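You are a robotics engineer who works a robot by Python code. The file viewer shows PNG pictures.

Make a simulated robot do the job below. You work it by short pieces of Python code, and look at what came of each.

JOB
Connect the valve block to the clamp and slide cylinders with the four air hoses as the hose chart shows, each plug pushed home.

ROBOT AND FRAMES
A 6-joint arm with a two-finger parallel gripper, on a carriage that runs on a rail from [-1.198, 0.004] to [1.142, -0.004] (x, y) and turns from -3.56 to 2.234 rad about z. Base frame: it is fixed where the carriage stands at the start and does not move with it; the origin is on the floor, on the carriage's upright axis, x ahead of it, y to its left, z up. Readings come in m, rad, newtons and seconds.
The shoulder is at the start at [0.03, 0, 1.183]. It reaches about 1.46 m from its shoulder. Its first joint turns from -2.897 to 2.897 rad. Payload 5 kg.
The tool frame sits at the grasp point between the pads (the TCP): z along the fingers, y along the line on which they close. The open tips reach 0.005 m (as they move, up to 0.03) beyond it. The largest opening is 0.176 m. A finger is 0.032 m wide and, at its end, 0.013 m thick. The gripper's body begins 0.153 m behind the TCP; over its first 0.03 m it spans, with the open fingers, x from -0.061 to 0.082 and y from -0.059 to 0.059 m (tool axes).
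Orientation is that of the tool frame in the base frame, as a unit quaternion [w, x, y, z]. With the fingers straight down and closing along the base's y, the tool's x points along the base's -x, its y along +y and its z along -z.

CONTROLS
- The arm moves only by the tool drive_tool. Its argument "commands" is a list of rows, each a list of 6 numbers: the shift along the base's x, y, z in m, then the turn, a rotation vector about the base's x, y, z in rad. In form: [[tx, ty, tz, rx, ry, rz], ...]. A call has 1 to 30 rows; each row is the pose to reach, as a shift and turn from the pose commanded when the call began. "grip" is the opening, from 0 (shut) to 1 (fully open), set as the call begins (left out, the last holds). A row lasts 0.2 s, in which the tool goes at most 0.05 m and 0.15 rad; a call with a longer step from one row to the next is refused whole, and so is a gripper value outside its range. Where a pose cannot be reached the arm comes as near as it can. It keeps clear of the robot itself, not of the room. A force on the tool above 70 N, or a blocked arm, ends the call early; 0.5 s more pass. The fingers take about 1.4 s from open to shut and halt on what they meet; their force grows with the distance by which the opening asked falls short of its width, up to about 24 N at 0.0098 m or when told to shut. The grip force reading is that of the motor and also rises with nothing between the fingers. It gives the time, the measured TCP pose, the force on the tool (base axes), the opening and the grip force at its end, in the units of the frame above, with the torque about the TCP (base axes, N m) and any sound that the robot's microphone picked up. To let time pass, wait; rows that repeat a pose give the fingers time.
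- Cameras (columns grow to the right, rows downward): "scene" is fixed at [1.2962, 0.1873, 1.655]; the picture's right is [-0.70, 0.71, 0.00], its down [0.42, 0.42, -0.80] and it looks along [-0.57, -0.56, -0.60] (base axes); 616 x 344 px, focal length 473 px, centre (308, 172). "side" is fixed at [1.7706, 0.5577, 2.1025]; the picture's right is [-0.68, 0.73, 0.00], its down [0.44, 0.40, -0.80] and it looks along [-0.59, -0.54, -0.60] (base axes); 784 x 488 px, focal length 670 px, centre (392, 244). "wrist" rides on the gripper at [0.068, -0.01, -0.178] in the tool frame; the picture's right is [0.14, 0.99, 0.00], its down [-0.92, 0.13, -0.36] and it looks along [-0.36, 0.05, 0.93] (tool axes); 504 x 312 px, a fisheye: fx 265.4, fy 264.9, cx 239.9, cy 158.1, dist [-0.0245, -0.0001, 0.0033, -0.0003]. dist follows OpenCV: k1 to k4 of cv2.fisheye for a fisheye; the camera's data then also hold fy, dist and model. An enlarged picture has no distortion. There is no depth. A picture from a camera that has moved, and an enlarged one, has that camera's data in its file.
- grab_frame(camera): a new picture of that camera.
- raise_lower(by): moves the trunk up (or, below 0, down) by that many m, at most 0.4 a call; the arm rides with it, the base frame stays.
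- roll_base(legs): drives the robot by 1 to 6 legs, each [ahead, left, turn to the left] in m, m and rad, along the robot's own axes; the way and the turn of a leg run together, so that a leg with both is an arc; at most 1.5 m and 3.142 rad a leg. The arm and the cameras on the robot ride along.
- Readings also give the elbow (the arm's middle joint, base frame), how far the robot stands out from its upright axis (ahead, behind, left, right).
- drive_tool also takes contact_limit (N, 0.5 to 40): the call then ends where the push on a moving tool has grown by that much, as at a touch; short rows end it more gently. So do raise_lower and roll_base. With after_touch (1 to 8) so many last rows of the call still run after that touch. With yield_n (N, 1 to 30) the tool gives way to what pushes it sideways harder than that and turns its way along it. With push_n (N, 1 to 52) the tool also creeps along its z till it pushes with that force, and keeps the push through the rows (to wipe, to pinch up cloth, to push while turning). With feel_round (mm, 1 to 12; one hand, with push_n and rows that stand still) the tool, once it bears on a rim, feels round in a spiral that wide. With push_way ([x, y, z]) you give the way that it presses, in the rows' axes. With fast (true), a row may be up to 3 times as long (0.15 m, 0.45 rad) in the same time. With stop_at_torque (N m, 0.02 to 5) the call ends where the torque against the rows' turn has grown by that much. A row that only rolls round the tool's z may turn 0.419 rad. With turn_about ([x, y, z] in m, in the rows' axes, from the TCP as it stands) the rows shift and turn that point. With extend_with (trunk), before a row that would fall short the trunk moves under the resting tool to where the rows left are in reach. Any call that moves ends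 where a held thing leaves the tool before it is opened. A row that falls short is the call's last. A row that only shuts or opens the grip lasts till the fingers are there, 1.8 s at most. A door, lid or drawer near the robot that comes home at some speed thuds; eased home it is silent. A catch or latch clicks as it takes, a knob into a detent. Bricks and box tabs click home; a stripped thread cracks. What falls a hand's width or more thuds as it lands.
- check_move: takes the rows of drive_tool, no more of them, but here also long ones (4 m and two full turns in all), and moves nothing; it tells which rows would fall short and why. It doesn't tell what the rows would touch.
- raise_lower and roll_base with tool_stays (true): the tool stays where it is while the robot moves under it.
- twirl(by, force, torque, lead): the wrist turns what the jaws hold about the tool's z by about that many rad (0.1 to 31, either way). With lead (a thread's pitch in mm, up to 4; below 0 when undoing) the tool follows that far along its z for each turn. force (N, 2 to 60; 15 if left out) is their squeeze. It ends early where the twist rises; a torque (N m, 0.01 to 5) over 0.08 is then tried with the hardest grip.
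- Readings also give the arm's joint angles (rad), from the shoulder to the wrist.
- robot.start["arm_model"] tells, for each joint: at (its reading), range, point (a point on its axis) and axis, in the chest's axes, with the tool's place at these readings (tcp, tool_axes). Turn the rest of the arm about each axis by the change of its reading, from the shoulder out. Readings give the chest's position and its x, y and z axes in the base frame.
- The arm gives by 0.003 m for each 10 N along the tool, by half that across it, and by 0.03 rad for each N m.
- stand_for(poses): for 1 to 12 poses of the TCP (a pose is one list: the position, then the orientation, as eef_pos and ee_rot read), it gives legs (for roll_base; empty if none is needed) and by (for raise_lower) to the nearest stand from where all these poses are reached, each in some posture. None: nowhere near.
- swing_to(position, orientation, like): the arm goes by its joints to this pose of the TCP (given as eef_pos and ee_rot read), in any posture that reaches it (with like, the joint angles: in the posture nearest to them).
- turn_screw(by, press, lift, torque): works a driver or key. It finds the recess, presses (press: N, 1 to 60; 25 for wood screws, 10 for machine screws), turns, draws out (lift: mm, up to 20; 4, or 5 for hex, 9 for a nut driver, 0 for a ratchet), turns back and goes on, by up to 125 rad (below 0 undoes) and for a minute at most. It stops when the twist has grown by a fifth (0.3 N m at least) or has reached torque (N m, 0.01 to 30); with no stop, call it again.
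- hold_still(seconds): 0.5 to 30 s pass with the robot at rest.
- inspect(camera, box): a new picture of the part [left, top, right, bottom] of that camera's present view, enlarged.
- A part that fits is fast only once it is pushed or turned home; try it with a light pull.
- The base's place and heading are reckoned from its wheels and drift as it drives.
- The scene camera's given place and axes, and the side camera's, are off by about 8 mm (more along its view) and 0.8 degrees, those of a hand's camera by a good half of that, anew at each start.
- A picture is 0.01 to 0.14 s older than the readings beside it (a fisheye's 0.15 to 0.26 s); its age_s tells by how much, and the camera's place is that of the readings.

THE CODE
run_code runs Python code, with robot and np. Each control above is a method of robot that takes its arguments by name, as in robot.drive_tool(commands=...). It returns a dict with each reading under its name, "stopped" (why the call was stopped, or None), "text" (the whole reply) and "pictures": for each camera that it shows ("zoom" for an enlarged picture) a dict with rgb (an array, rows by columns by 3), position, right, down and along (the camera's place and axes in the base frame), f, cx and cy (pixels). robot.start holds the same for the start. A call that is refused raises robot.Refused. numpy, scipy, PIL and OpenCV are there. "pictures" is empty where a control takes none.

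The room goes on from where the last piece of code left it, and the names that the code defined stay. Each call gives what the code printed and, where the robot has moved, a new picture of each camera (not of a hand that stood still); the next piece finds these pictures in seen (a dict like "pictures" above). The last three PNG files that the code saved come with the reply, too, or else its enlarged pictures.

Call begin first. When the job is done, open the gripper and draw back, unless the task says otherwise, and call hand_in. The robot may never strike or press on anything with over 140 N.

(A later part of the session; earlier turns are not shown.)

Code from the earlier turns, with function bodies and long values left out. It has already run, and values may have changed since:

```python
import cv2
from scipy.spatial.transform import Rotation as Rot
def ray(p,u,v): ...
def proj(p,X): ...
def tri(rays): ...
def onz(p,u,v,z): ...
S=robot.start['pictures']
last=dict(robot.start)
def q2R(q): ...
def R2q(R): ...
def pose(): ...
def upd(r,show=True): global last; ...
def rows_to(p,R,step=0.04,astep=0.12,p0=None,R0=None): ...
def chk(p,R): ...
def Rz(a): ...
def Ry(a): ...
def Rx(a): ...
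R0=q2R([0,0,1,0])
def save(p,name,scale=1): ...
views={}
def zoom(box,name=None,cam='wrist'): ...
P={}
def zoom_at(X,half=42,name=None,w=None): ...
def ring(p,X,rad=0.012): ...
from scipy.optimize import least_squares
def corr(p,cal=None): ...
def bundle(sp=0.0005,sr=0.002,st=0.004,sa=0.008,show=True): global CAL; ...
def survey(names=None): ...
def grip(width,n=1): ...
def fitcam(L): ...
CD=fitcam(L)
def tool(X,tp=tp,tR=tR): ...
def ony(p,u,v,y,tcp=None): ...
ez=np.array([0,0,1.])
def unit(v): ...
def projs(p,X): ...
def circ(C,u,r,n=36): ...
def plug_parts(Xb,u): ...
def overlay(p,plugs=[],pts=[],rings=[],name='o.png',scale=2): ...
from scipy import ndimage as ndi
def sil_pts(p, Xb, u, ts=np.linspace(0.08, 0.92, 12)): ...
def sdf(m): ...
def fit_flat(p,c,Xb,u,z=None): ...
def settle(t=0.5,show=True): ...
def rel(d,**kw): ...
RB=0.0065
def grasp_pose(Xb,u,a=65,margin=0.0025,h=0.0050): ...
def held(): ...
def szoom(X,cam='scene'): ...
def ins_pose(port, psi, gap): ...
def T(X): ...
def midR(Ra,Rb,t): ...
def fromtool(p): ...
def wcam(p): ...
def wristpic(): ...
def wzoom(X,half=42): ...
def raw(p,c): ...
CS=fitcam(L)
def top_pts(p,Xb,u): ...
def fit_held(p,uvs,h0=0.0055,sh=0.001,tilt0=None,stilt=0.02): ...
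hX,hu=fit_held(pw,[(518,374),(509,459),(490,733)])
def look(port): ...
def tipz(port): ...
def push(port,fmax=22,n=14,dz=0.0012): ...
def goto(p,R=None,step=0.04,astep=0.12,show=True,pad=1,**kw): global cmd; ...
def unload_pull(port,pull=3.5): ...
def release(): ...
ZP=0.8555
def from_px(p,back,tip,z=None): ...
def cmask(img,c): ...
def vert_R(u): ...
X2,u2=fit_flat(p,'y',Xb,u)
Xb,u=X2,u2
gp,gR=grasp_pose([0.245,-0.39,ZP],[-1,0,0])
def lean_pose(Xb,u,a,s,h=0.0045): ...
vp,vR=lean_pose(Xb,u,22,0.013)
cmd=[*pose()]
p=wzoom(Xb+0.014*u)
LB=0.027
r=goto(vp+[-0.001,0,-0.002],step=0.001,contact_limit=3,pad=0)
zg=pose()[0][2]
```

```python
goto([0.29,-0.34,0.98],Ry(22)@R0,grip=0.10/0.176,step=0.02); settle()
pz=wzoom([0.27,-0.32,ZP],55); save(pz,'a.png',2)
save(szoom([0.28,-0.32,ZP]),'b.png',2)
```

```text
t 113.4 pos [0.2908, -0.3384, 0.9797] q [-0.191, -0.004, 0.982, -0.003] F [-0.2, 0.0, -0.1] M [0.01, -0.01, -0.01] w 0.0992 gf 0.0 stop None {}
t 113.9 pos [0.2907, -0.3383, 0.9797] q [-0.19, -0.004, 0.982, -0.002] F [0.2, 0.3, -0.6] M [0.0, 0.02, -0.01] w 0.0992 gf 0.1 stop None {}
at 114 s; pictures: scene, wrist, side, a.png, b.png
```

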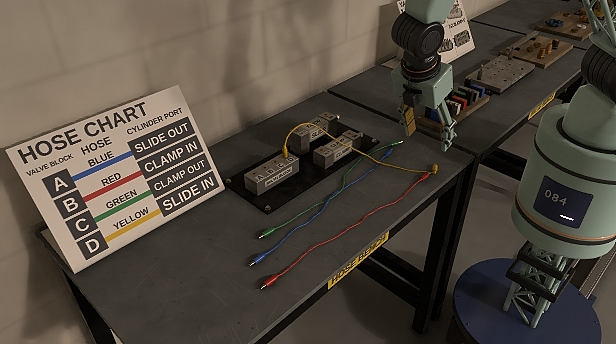

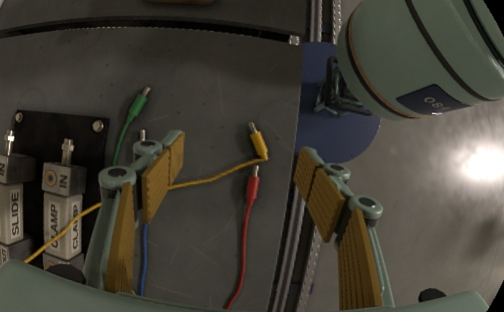

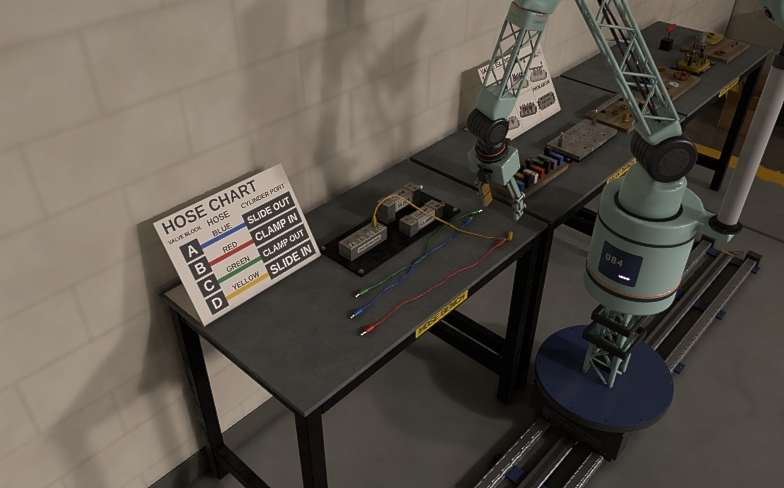

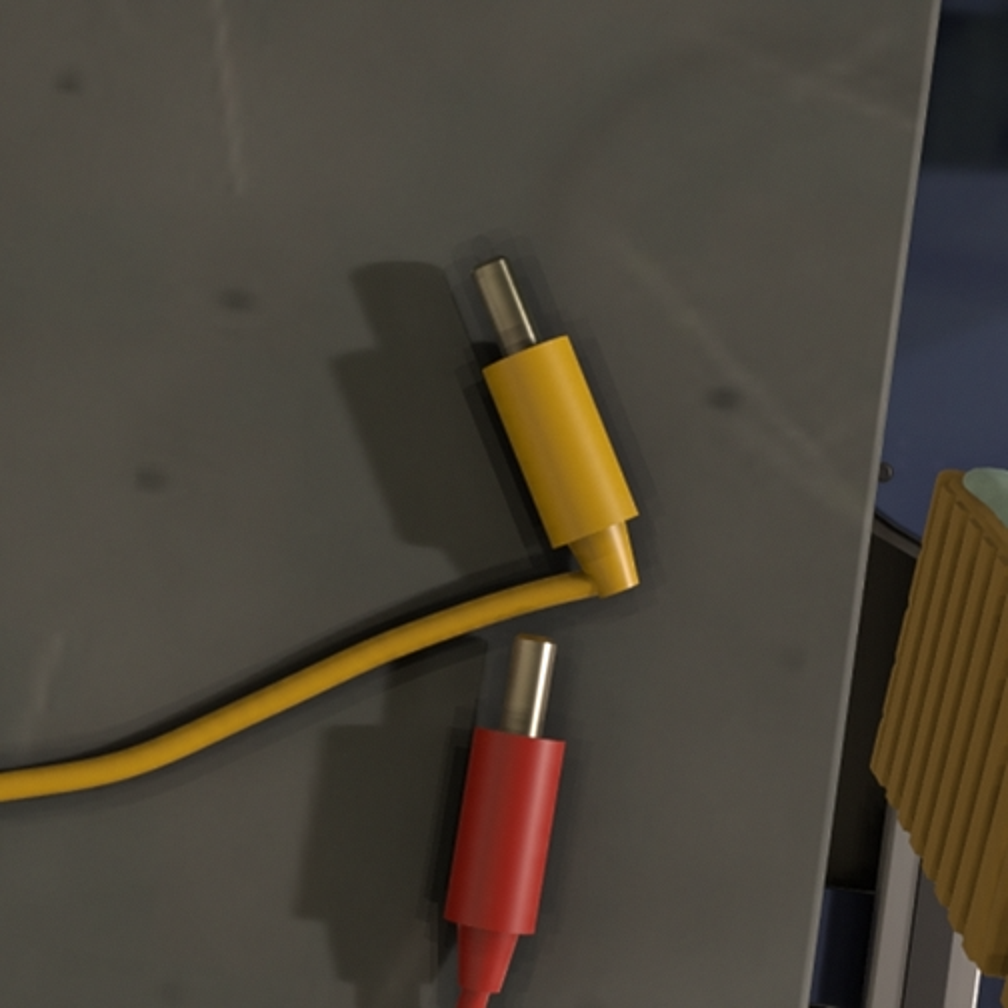

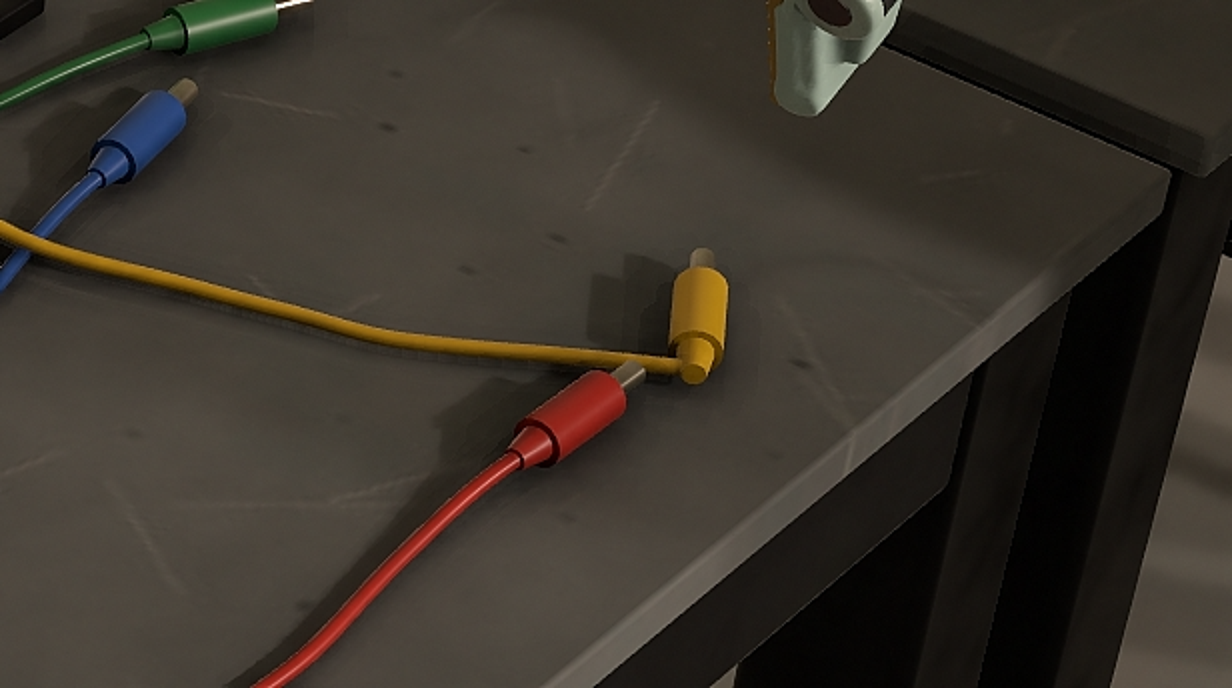

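```python
def hullmask(p,Xb,u,grow):
    m=np.zeros(p['rgb'].shape[:2],np.uint8)
    pts=np.r_[circ(Xb-(grow+0.009)*u,u,RB+grow),circ(Xb+(LB+grow)*u,u,RB+grow)]
    cv2.fillConvexPoly(m,cv2.convexHull(np.round(projs(p,pts)).astype(np.int32)),1); return m>0
def fit_flat(p,c,Xb,u,z=None,grow=0.004):
    z=Xb[2] if z is None else z
    m=cmask(p['rgb'],c)&hullmask(p,Xb,u,grow); D=sdf(m)
    def res(x):
        X=np.array([x[0],x[1],z]); uu=np.array([np.cos(x[2]),np.sin(x[2]),0])
        q=projs(p,sil_pts(p,X,uu))-0.5
        return ndi.map_coordinates(D,[q[:,1],q[:,0]],order=1,mode='nearest')
    best=None
    for dx in (0,0.002,-0.002):
      for dy in (0,0.002,-0.002):
        s=least_squares(res,[Xb[0]+dx,Xb[1]+dy,np.arctan2(u[1],u[0])],x_scale=[0.001,0.001,0.03],loss='soft_l1')
        if best is None or s.cost<best.cost: best=s
    x=best.x; print('fit',x[:2],round(np.degrees(x[2]),1),'res mean/rms px',best.fun.mean().round(2),best.fun.std().round(2))
    return np.array([x[0],x[1],z]),np.array([np.cos(x[2]),np.sin(x[2]),0])
X,u=from_px(pz,(596,532),(490,262)); print(X,u)
Xb,u=fit_flat(pz,'y',X,u)
A_=60
gp,gR=grasp_pose(Xb,u,a=A_); print(gp)
chk(gp+[0,0,0.04],gR)
goto(gp+[0.01,0,0.09],gR,grip=0.034/0.176,step=0.03,pad=0)
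goto(gp+[0,0,0.03],step=0.02); settle()
p=wzoom(Xb+0.014*u); Xb,u=fit_flat(p,'y',Xb,u); overlay(p,[(Xb,u)])
print(last['joint angles'])
```

```text
[ 0.2706 -0.3061  0.8555] [-0.872  -0.4896  0.    ]
fit [ 0.2703 -0.3062] -150.3 res mean/rms px -0.7 0.46
[ 0.2758 -0.3031  0.8776]
every row is in reach
t 115.7 pos [0.2869, -0.3022, 0.967] q [-0.482, -0.225, 0.836, -0.131] F [0.5, 0.6, -1.1] M [-0.01, 0.01, 0.04] w 0.0339 gf 0.0 stop None {}
t 117.0 pos [0.2756, -0.3023, 0.9083] q [-0.483, -0.224, 0.837, -0.13] F [0.8, -0.7, -0.1] M [0.02, 0.0, -0.05] w 0.0339 gf 0.0 stop None {}
t 117.5 pos [0.2757, -0.3021, 0.9084] q [-0.481, -0.224, 0.837, -0.13] F [-0.9, 0.7, 0.1] M [0.0, 0.02, 0.01] w 0.0339 gf 0.0 stop None {}
fit [ 0.2683 -0.3081] -150.6 res mean/rms px -0.7 0.41
[0.307, 0.916, 0.0, 2.37, -0.904, 0.951, 0.134]
at 117 s; pictures: scene, wrist, side, o.png
```

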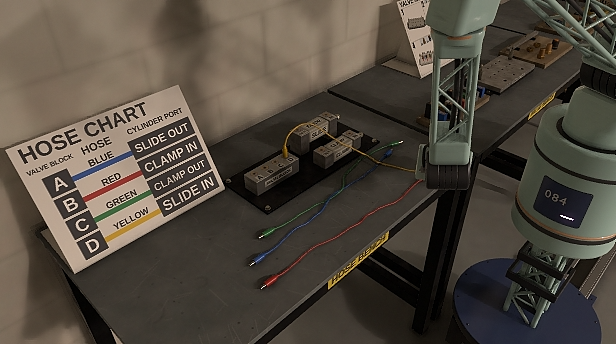

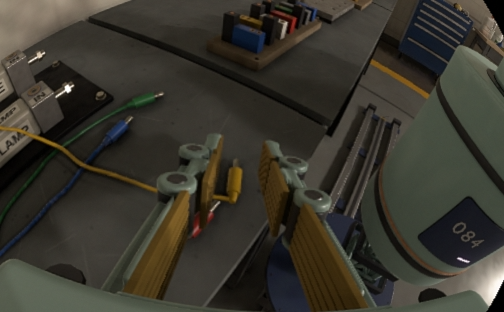

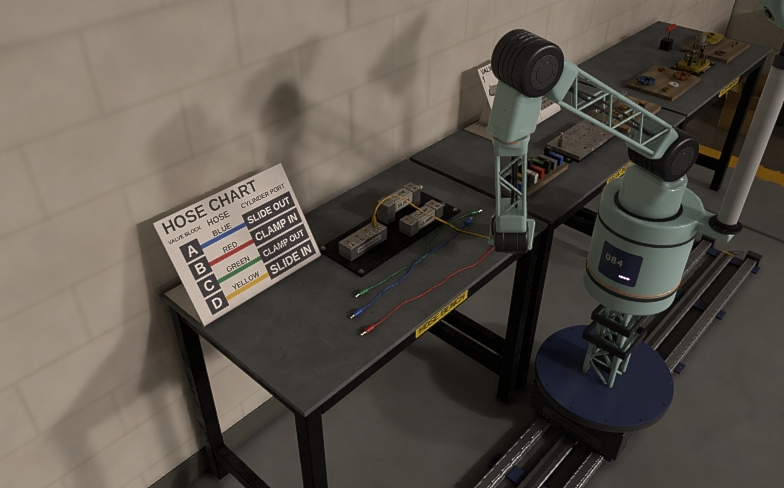

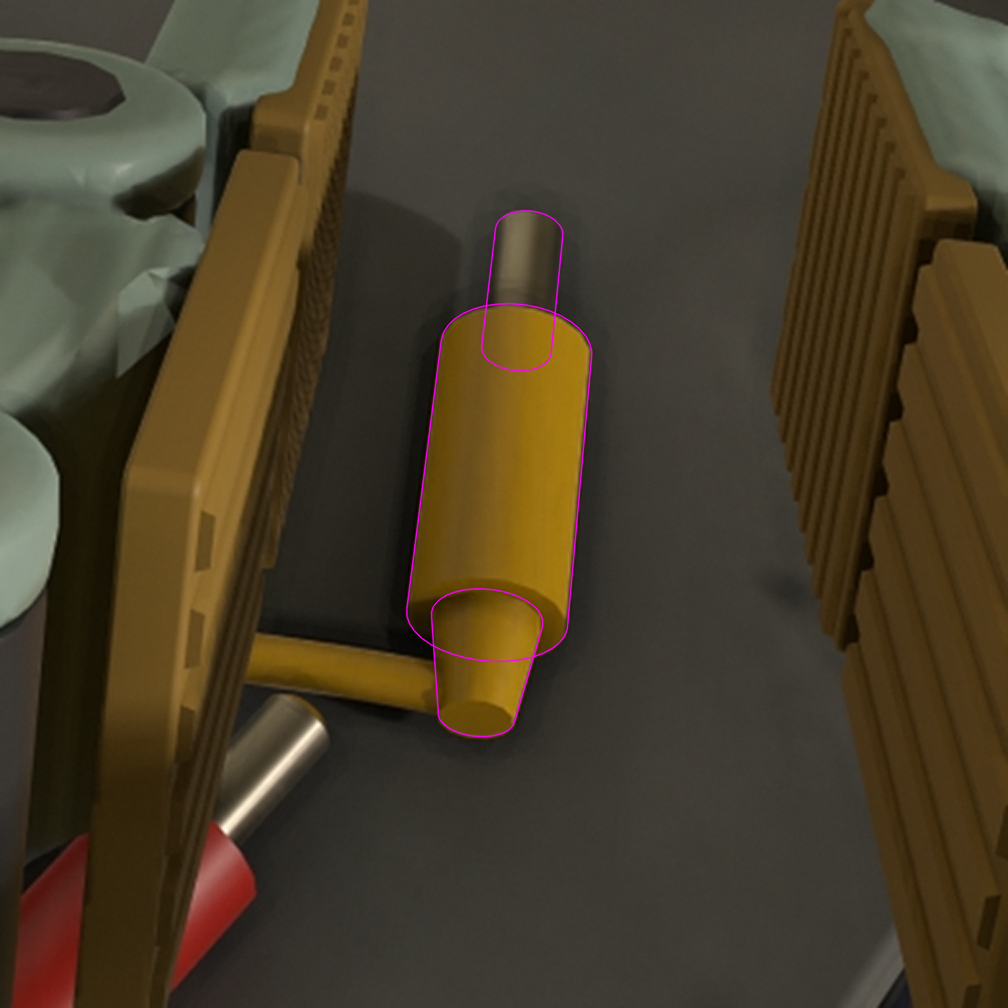

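```python
C1t=np.array([-0.016,0,0.0264]); C2t=np.array([0.016,0,0.0264])
def touch_down(c,Xb,u,a):
    gp,gR=grasp_pose(Xb,u,a=a)
    goto(gp+[0,0,0.005],gR,step=0.008,show=False,grip=0.026/0.176,contact_limit=6)
    grip(0.021)
    r=goto(gp+[0,0,-0.004],step=0.0008,contact_limit=3.5,pad=0,show=False)
    settle(0.5,False); tp,tR=pose(); zc=(tp+tR@C1t)[2]
    print('touch',bool(r['stopped']),'C1 z',zc,'F',last['mean force'])
    p=wzoom(Xb+0.014*u); X2,u2=fit_flat(p,c,Xb,u,z=min(zc,0.852)+0.0058,grow=0.003); overlay(p,[(X2,u2)])
    hx,hu_=tR.T@(X2-tp),tR.T@u2
    print('in tool',hx,hu_,'margin',(hx-C2t)@hu_+LB)
    return X2,u2
X2,u2=touch_down('y',Xb+0.001*-u,u,A_)
```

```text
t 120.1 pos [0.2756, -0.3016, 0.8833] q [-0.483, -0.22, 0.838, -0.127] F [0.4, -0.8, 0.5] M [0.01, 0.02, 0.02] w 0.0351 gf 0.0 stop None {}
touch True C1 z 0.8499296988854533 F [0.15, -0.05, 0.63]
fit [ 0.2707 -0.3064] -149.6 res mean/rms px 1.51 1.22
in tool [-0.0154 -0.0009  0.0158] [ 0.5007 -0.0156  0.8655] margin 0.0020926042099076586
at 123 s; pictures: scene, wrist, side, o.png
```

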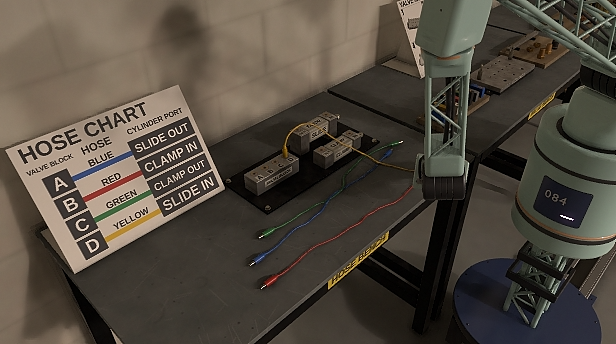

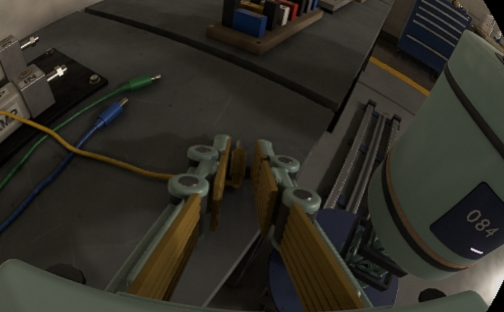

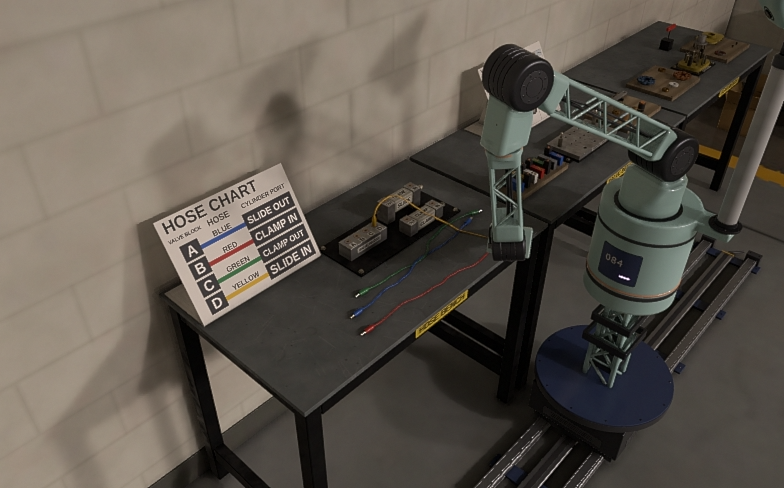

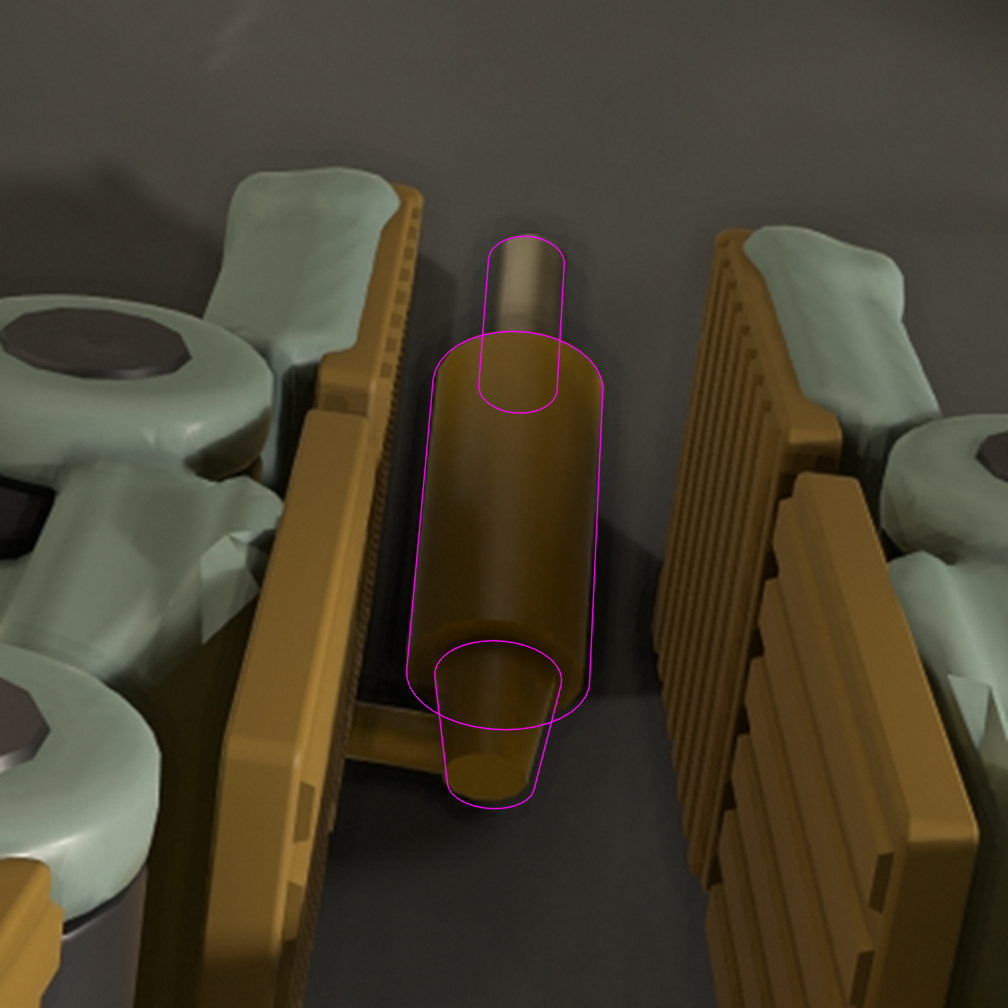

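```python
def close_lift(X2,u2,d=(0,0,0.025)):
    global hX,hu
    tp,tR=pose(); hX=tR.T@(X2-tp); hX[1]=0; hu=tR.T@u2; hu[1]=0; hu=unit(hu)
    grip(0); settle(0.5)
    if not 0.011<last['width']<0.015: print('bad width'); return
    r=rel(d,step=0.006); settle(0.5)
    X3,u3=held(); p=wzoom(X3+0.02*u3); overlay(p,[(X3,u3)],name='b.png'); return p
print(last['width'])
pw=close_lift(X2,u2,(0,-0.004,0.025))
```

```text
0.0211
t 123.7 pos [0.2754, -0.3027, 0.8771] q [-0.483, -0.22, 0.838, -0.127] F [-0.1, 0.4, -0.7] M [-0.01, -0.04, -0.01] w 0.0128 gf 23.9 stop None {}
t 124.2 pos [0.2754, -0.3027, 0.8771] q [-0.483, -0.22, 0.838, -0.128] F [0.5, -1.0, -0.2] M [0.0, -0.01, -0.01] w 0.0128 gf 23.6 stop None {}
t 125.6 pos [0.2743, -0.3067, 0.9041] q [-0.481, -0.22, 0.839, -0.127] F [0.3, -1.1, -0.1] M [-0.01, -0.04, 0.02] w 0.0128 gf 23.6 stop None {}
t 126.1 pos [0.2744, -0.3067, 0.9038] q [-0.482, -0.22, 0.838, -0.128] F [0.5, 0.2, 0.4] M [0.01, 0.02, 0.02] w 0.0128 gf 23.8 stop None {}
at 126 s; pictures: scene, wrist, side, b.png
```

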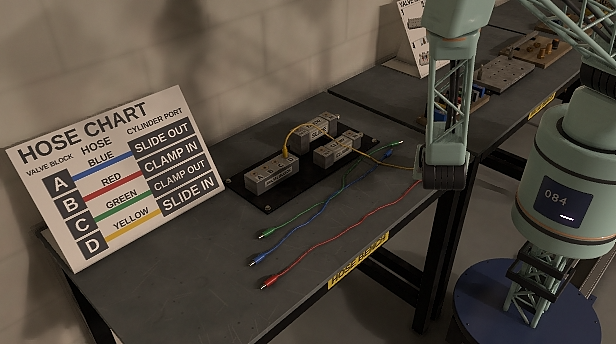

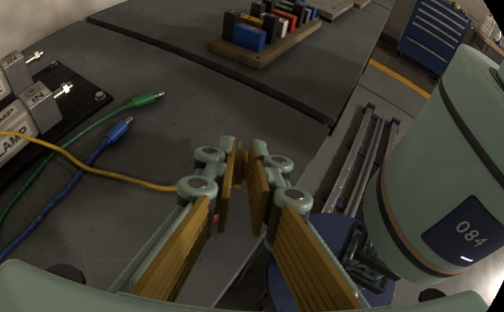

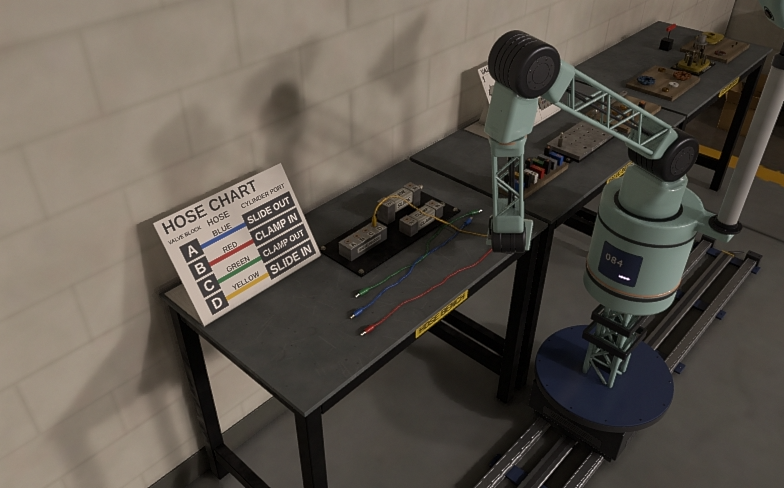

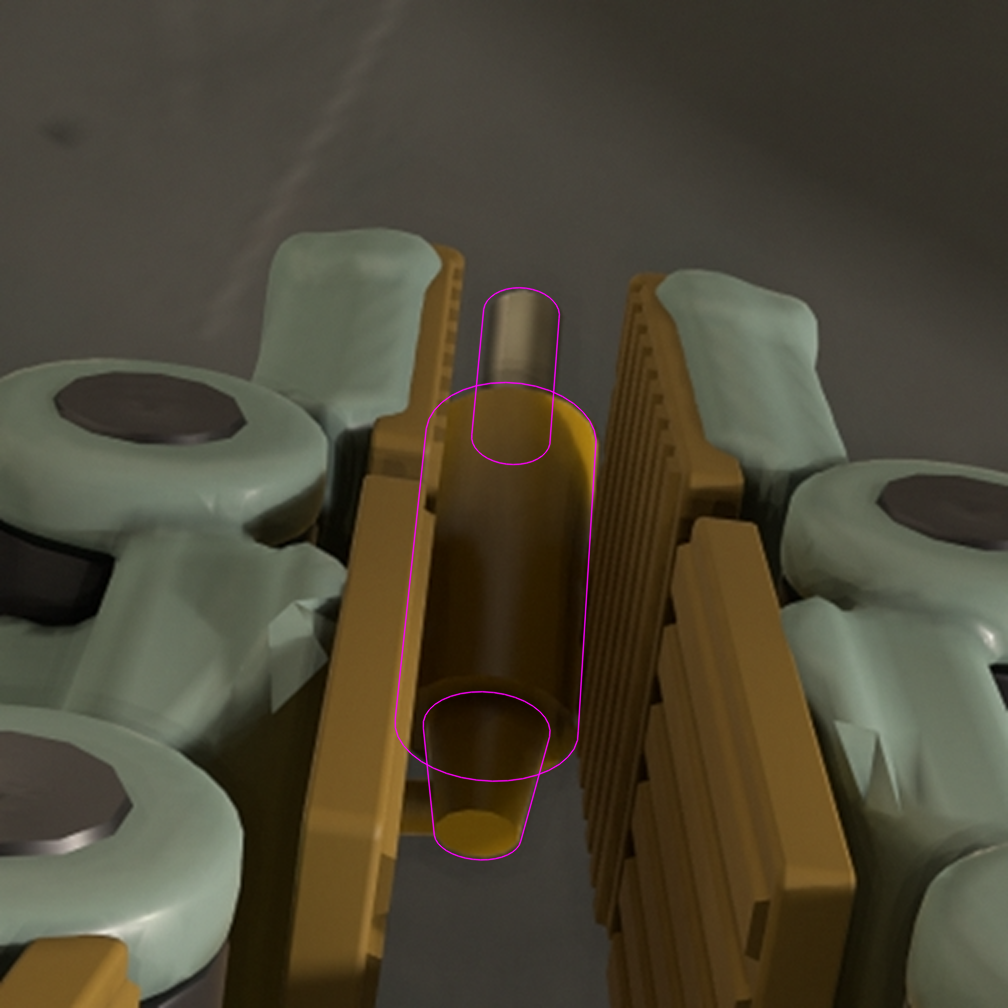

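```python
print('back edge',onz(views['w_a'],393,150,0.85), 'sign',tri([ray(corr(S['scene'],CS),421,78),ray(corr(S['side'],CD),502,143)]))
ip,iR=ins_pose(P['SI'],170,0.05); print(ip)
m1=([0.27,-0.42,1.03],midR(cmd[1],iR,0.35)); m2=([0.25,-0.58,1.08],midR(cmd[1],iR,0.8))
def chk_path(L):
    p0,R0_=cmd; rows=[]; pp,RR=p0,R0_
    for p,R in L:
        p=np.array(p,float); n=max(1,int(np.ceil(max(np.linalg.norm(p-pp)/0.06,Rot.from_matrix(R@RR.T).magnitude()/0.25))))
        for i in range(1,n+1):
            Ri=midR(RR,R,i/n); rows.append(list(pp+(p-pp)*i/n-p0)+list(Rot.from_matrix(Ri@R0_.T).as_rotvec()))
        pp,RR=p,R
    print(len(rows),robot.check_move(commands=rows[:30])['text'])
chk_path([m1,m2,([0.27,-0.74,1.06],iR),(ip,iR)])
```

```text
back edge [ 0.6495 -0.8951  0.85  ] sign (array([-0.2964, -0.7277,  0.8124]), [0.004222051929568923, 0.00422205192956941])
[ 0.3183 -0.6624  1.0237]
12 every row is in reach
at 126 s; pictures: scene, wrist, side
```

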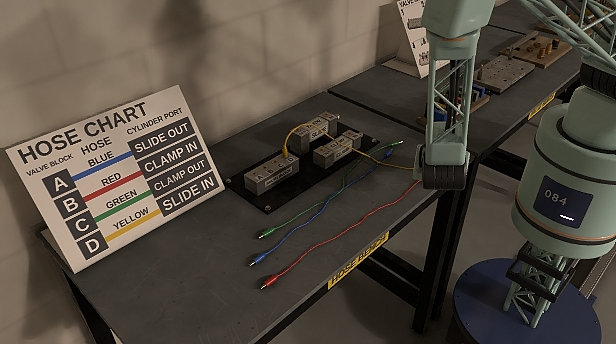

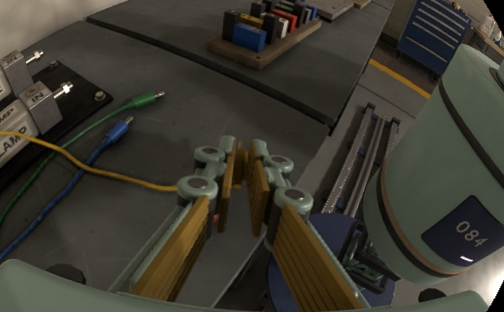

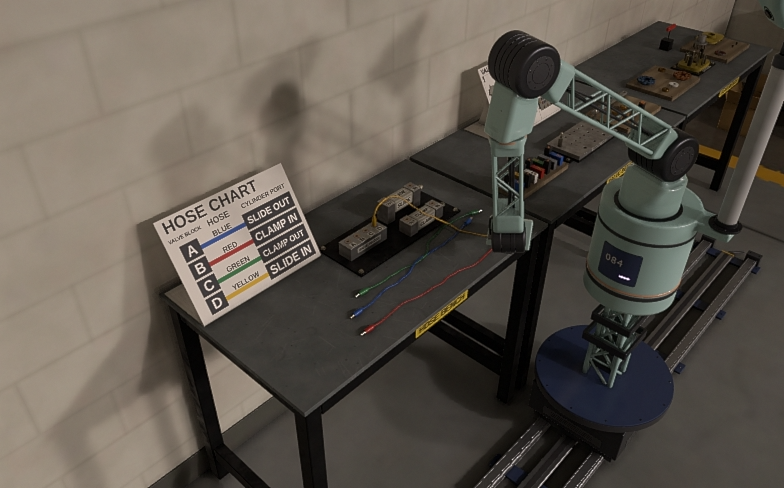

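```python
def path(L,step=0.022,astep=0.08):
    for p,R in L:
        r=goto(p,R,step=step,astep=astep,pad=0)
        if r['stopped'] or 'out of reach' in r['text']: return False
    settle(); return True
path([m1,m2,([0.24,-0.74,1.06],iR)])
print(last['joint angles'])
save(zoom([230,40,420,190],None,'scene'),'a.png',2)
```

```text
t 128.3 pos [0.27, -0.4208, 1.031] q [-0.237, -0.123, 0.958, -0.102] F [0.4, 0.2, -0.3] M [-0.06, 0.05, 0.08] w 0.0128 gf 23.2 stop None {}
t 130.8 pos [0.25, -0.5807, 1.0819] q [0.107, 0.017, 0.993, -0.047] F [0.6, 0.3, -0.9] M [0.05, 0.01, 0.0] w 0.0128 gf 23.2 stop None {}
t 132.9 pos [0.2395, -0.7401, 1.0616] q [0.258, 0.082, 0.962, -0.027] F [-0.5, 0.7, 0.2] M [-0.07, -0.06, -0.05] w 0.0128 gf 22.9 stop None {}
t 133.4 pos [0.2411, -0.739, 1.0623] q [0.257, 0.082, 0.963, -0.027] F [0.3, -0.1, -0.3] M [0.02, 0.01, 0.0] w 0.0128 gf 23.3 stop None {}
[1.506, 0.586, 0.0, 1.925, 0.869, 0.688, -2.039]
at 133 s; pictures: scene, wrist, side, a.png
```

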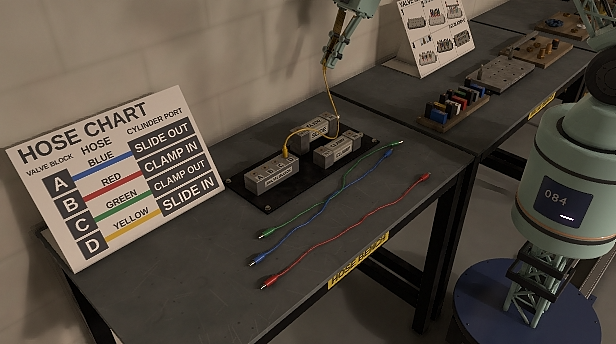

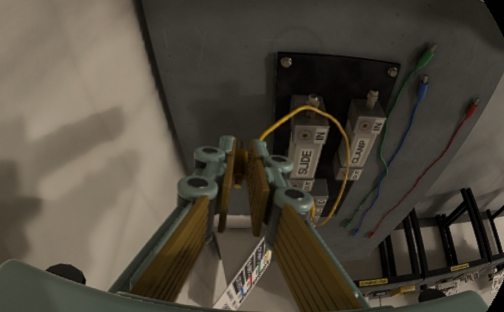

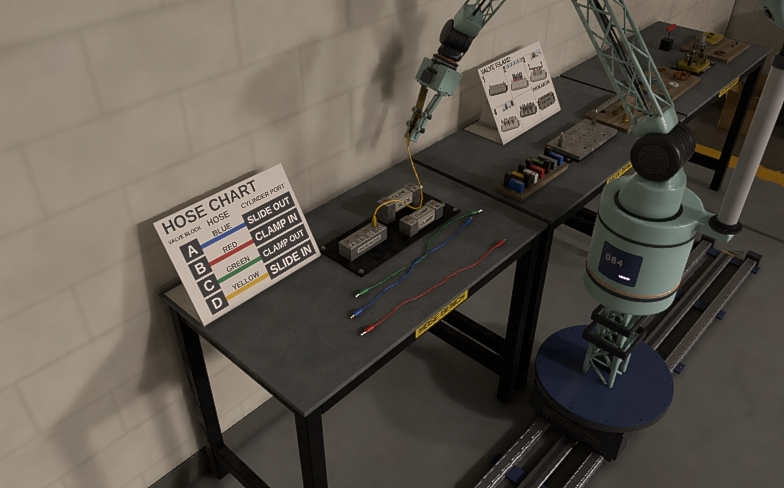

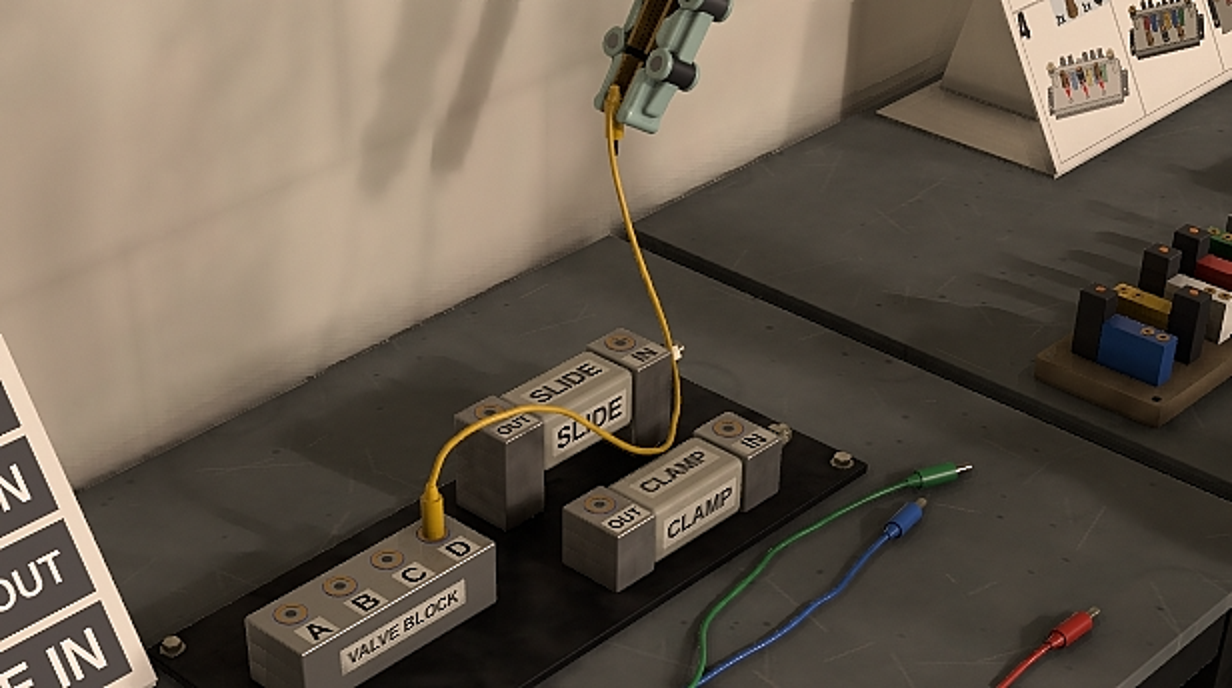

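```python
ip,iR=ins_pose(P['SI'],170,0.03)
path([([0.27,-0.675,1.05],iR),(ip,iR)],step=0.015)
pw,ps=look(P['SI'])
```

```text
t 134.8 pos [0.2697, -0.6748, 1.0515] q [0.256, 0.081, 0.963, -0.023] F [0.2, 0.4, 0.0] M [-0.03, 0.01, 0.03] w 0.0128 gf 23.6 stop None {}
t 136.2 pos [0.3173, -0.6623, 1.0061] q [0.259, 0.084, 0.962, -0.026] F [0.8, 0.3, -0.5] M [-0.04, 0.02, -0.03] w 0.0128 gf 23.1 stop None {}
t 136.7 pos [0.3172, -0.6624, 1.006] q [0.26, 0.083, 0.962, -0.024] F [-0.9, -0.3, 0.5] M [0.0, 0.03, 0.01] w 0.0128 gf 23.6 stop None {}
tip-port [-0.0009 -0.0001  0.0324] axis [ 0.0031 -0.0036 -1.    ]
at 137 s; pictures: scene, wrist, side, b.png, c.png
```

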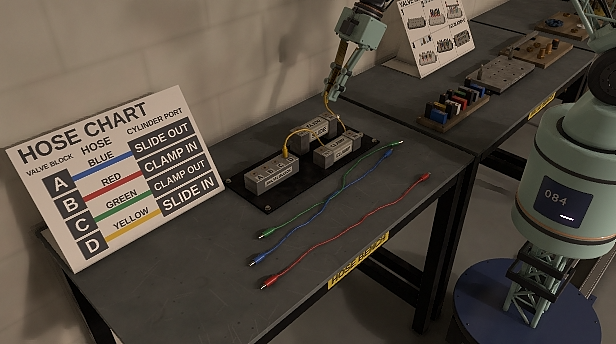

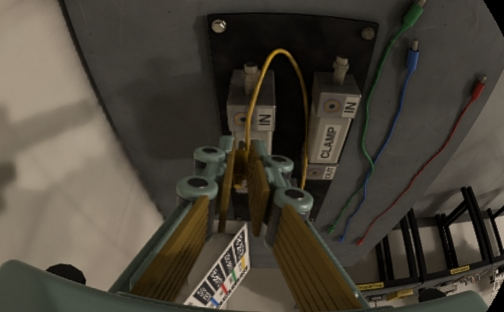

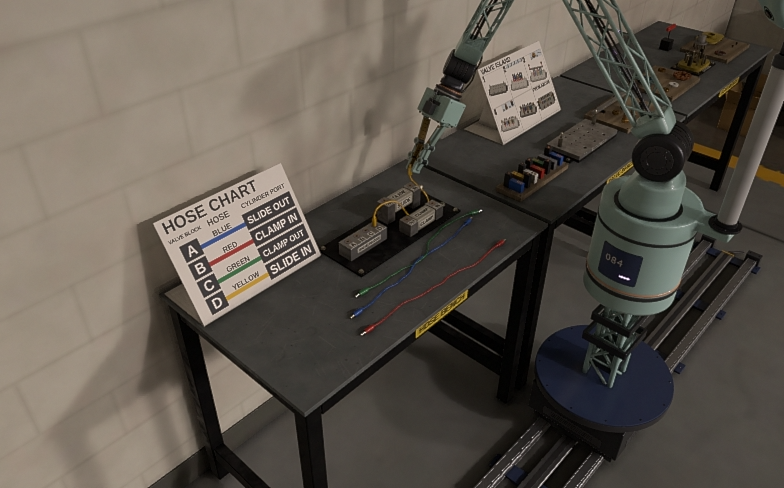

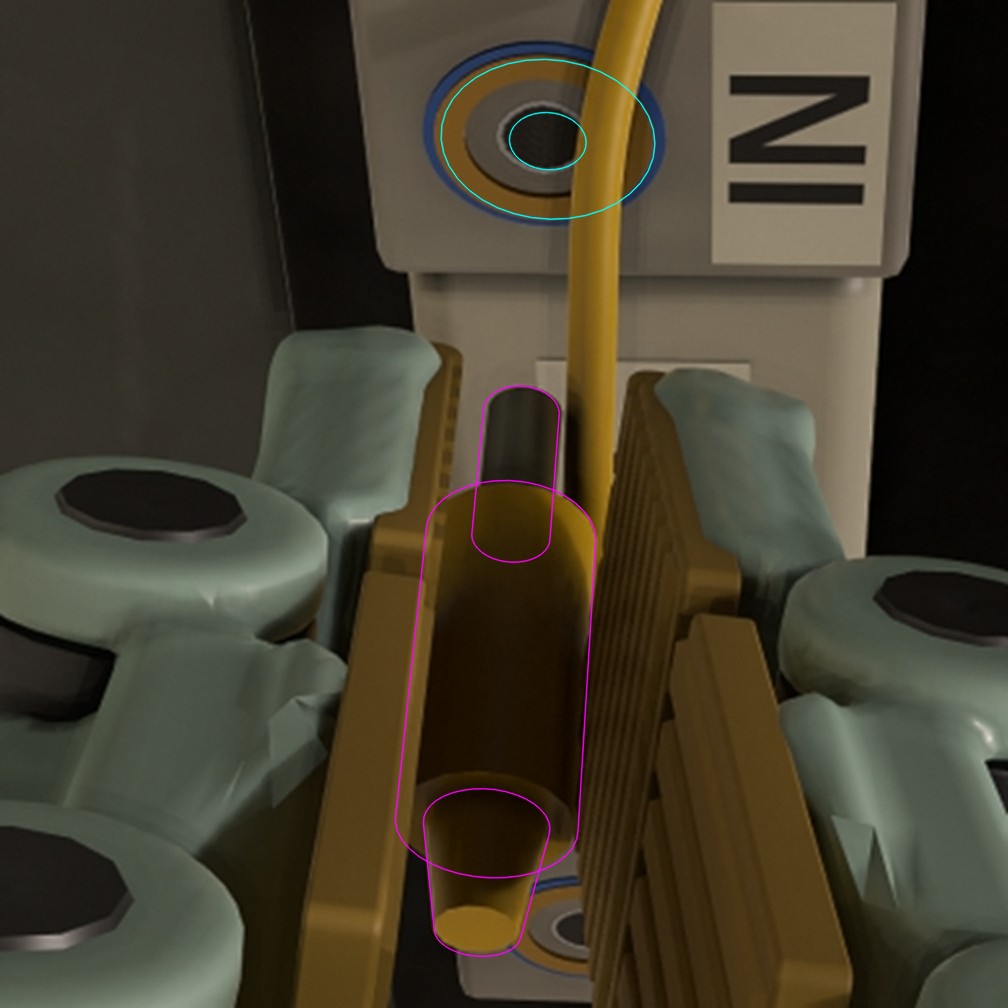

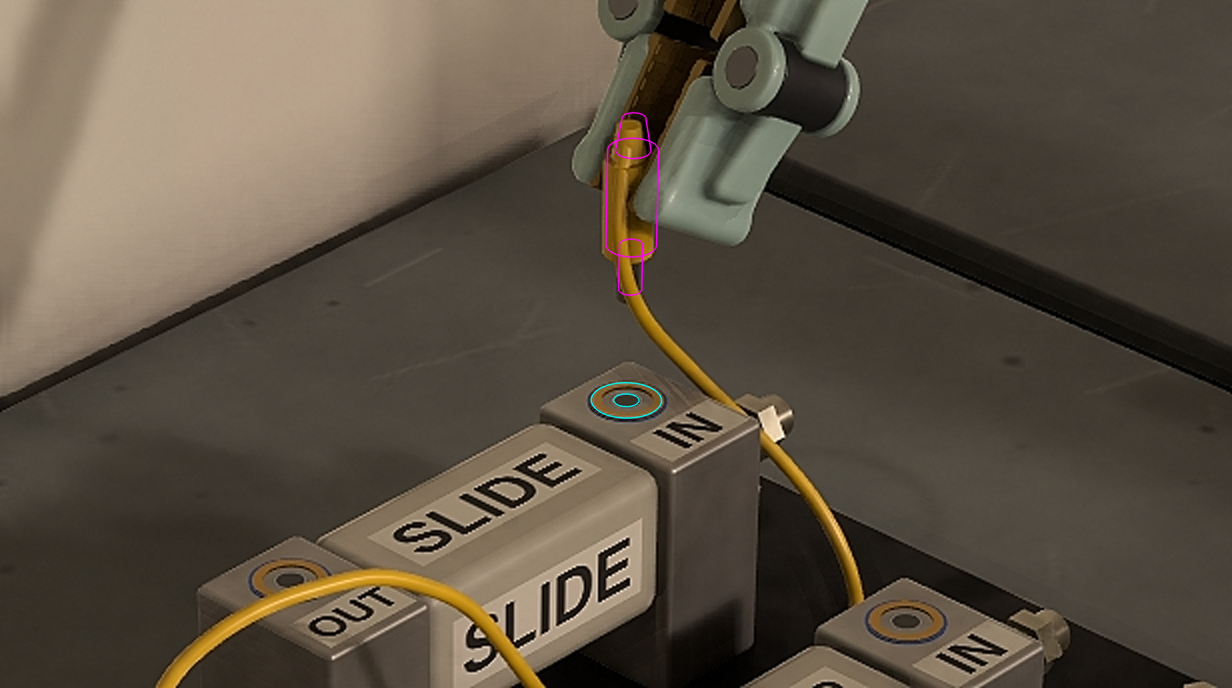

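```python
ip,iR=ins_pose(P['SI'],95,0.03); print(ip)
L=[([0.33,-0.65,1.14],cmd[1]),([0.45,-0.62,1.36],iR),([0.47,-0.77,1.35],iR)]
chk_path(L)
path(L)
print(last['joint angles'],last['elbow'])
save(zoom([200,10,420,200],None,'scene'),'a.png',2)
```

```text
[ 0.3374 -0.6449  1.0037]
12 every row is in reach
t 138.6 pos [0.3298, -0.65, 1.1418] q [0.258, 0.083, 0.962, -0.024] F [0.8, -0.1, 0.3] M [0.0, 0.04, 0.02] w 0.0128 gf 23.6 stop None {}
t 142.7 pos [0.4494, -0.62, 1.3621] q [0.192, 0.65, 0.713, -0.176] F [0.3, 0.1, -0.2] M [0.02, -0.03, -0.01] w 0.0128 gf 23.7 stop None {}
t 144.6 pos [0.4696, -0.77, 1.3513] q [0.19, 0.651, 0.714, -0.175] F [0.2, -0.7, 0.4] M [-0.04, -0.04, 0.0] w 0.0128 gf 23.1 stop None {}
t 145.2 pos [0.4698, -0.7695, 1.3514] q [0.191, 0.65, 0.715, -0.175] F [0.7, -0.2, 0.0] M [0.02, -0.01, 0.03] w 0.0128 gf 23.2 stop None {}
[0.958, 0.384, 0.0, 1.569, -0.374, 0.761, 0.737] [0.194, -0.2341, 1.7721]
at 145 s; pictures: scene, wrist, side, a.png
```

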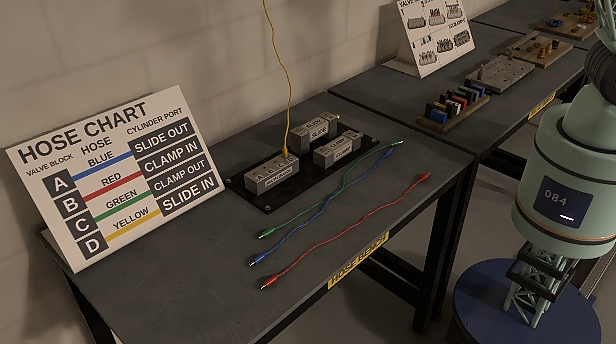

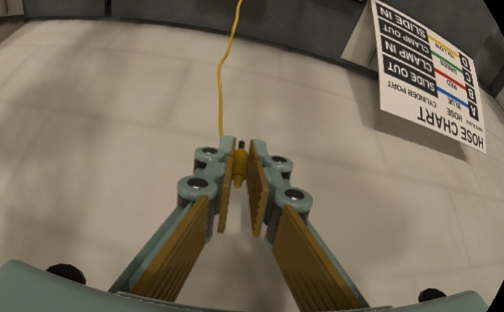

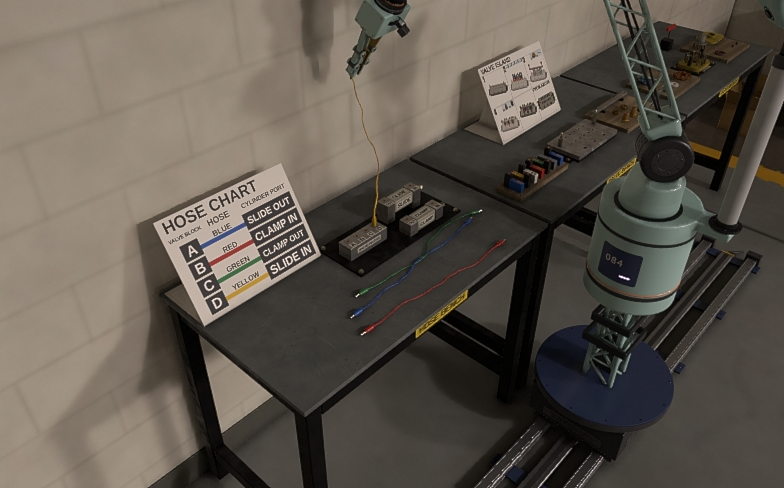

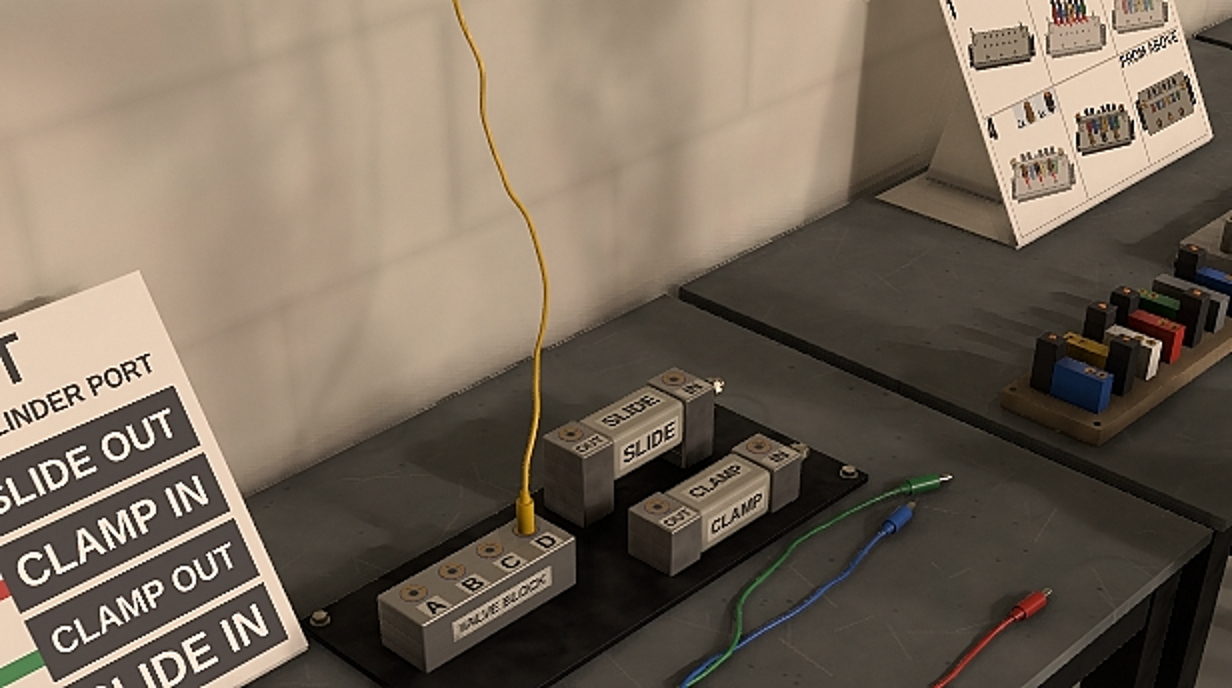

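```python
path([([0.53,-0.815,1.28],iR),([0.52,-0.815,1.12],iR),([0.42,-0.81,1.05],iR)],step=0.018)
save(zoom([200,40,380,190],None,'scene'),'a.png',2)
```

```text
t 146.8 pos [0.5288, -0.8153, 1.2805] q [0.191, 0.65, 0.714, -0.176] F [-0.1, -0.5, -0.6] M [-0.03, -0.04, 0.01] w 0.0128 gf 23.3 stop None {}
t 149.1 pos [0.5183, -0.8155, 1.1223] q [0.192, 0.65, 0.714, -0.175] F [-0.7, 1.2, -1.5] M [0.02, 0.0, 0.0] w 0.0128 gf 23.8 stop None {}
t 151.0 pos [0.4186, -0.8101, 1.0508] q [0.192, 0.65, 0.714, -0.174] F [0.1, 0.6, 0.3] M [0.02, -0.03, -0.02] w 0.0128 gf 23.8 stop None {}
t 151.5 pos [0.419, -0.8102, 1.0508] q [0.19, 0.651, 0.714, -0.176] F [0.3, 0.3, 0.4] M [0.02, 0.0, -0.02] w 0.0128 gf 24.3 stop None {}
at 152 s; pictures: scene, wrist, side, a.png
```

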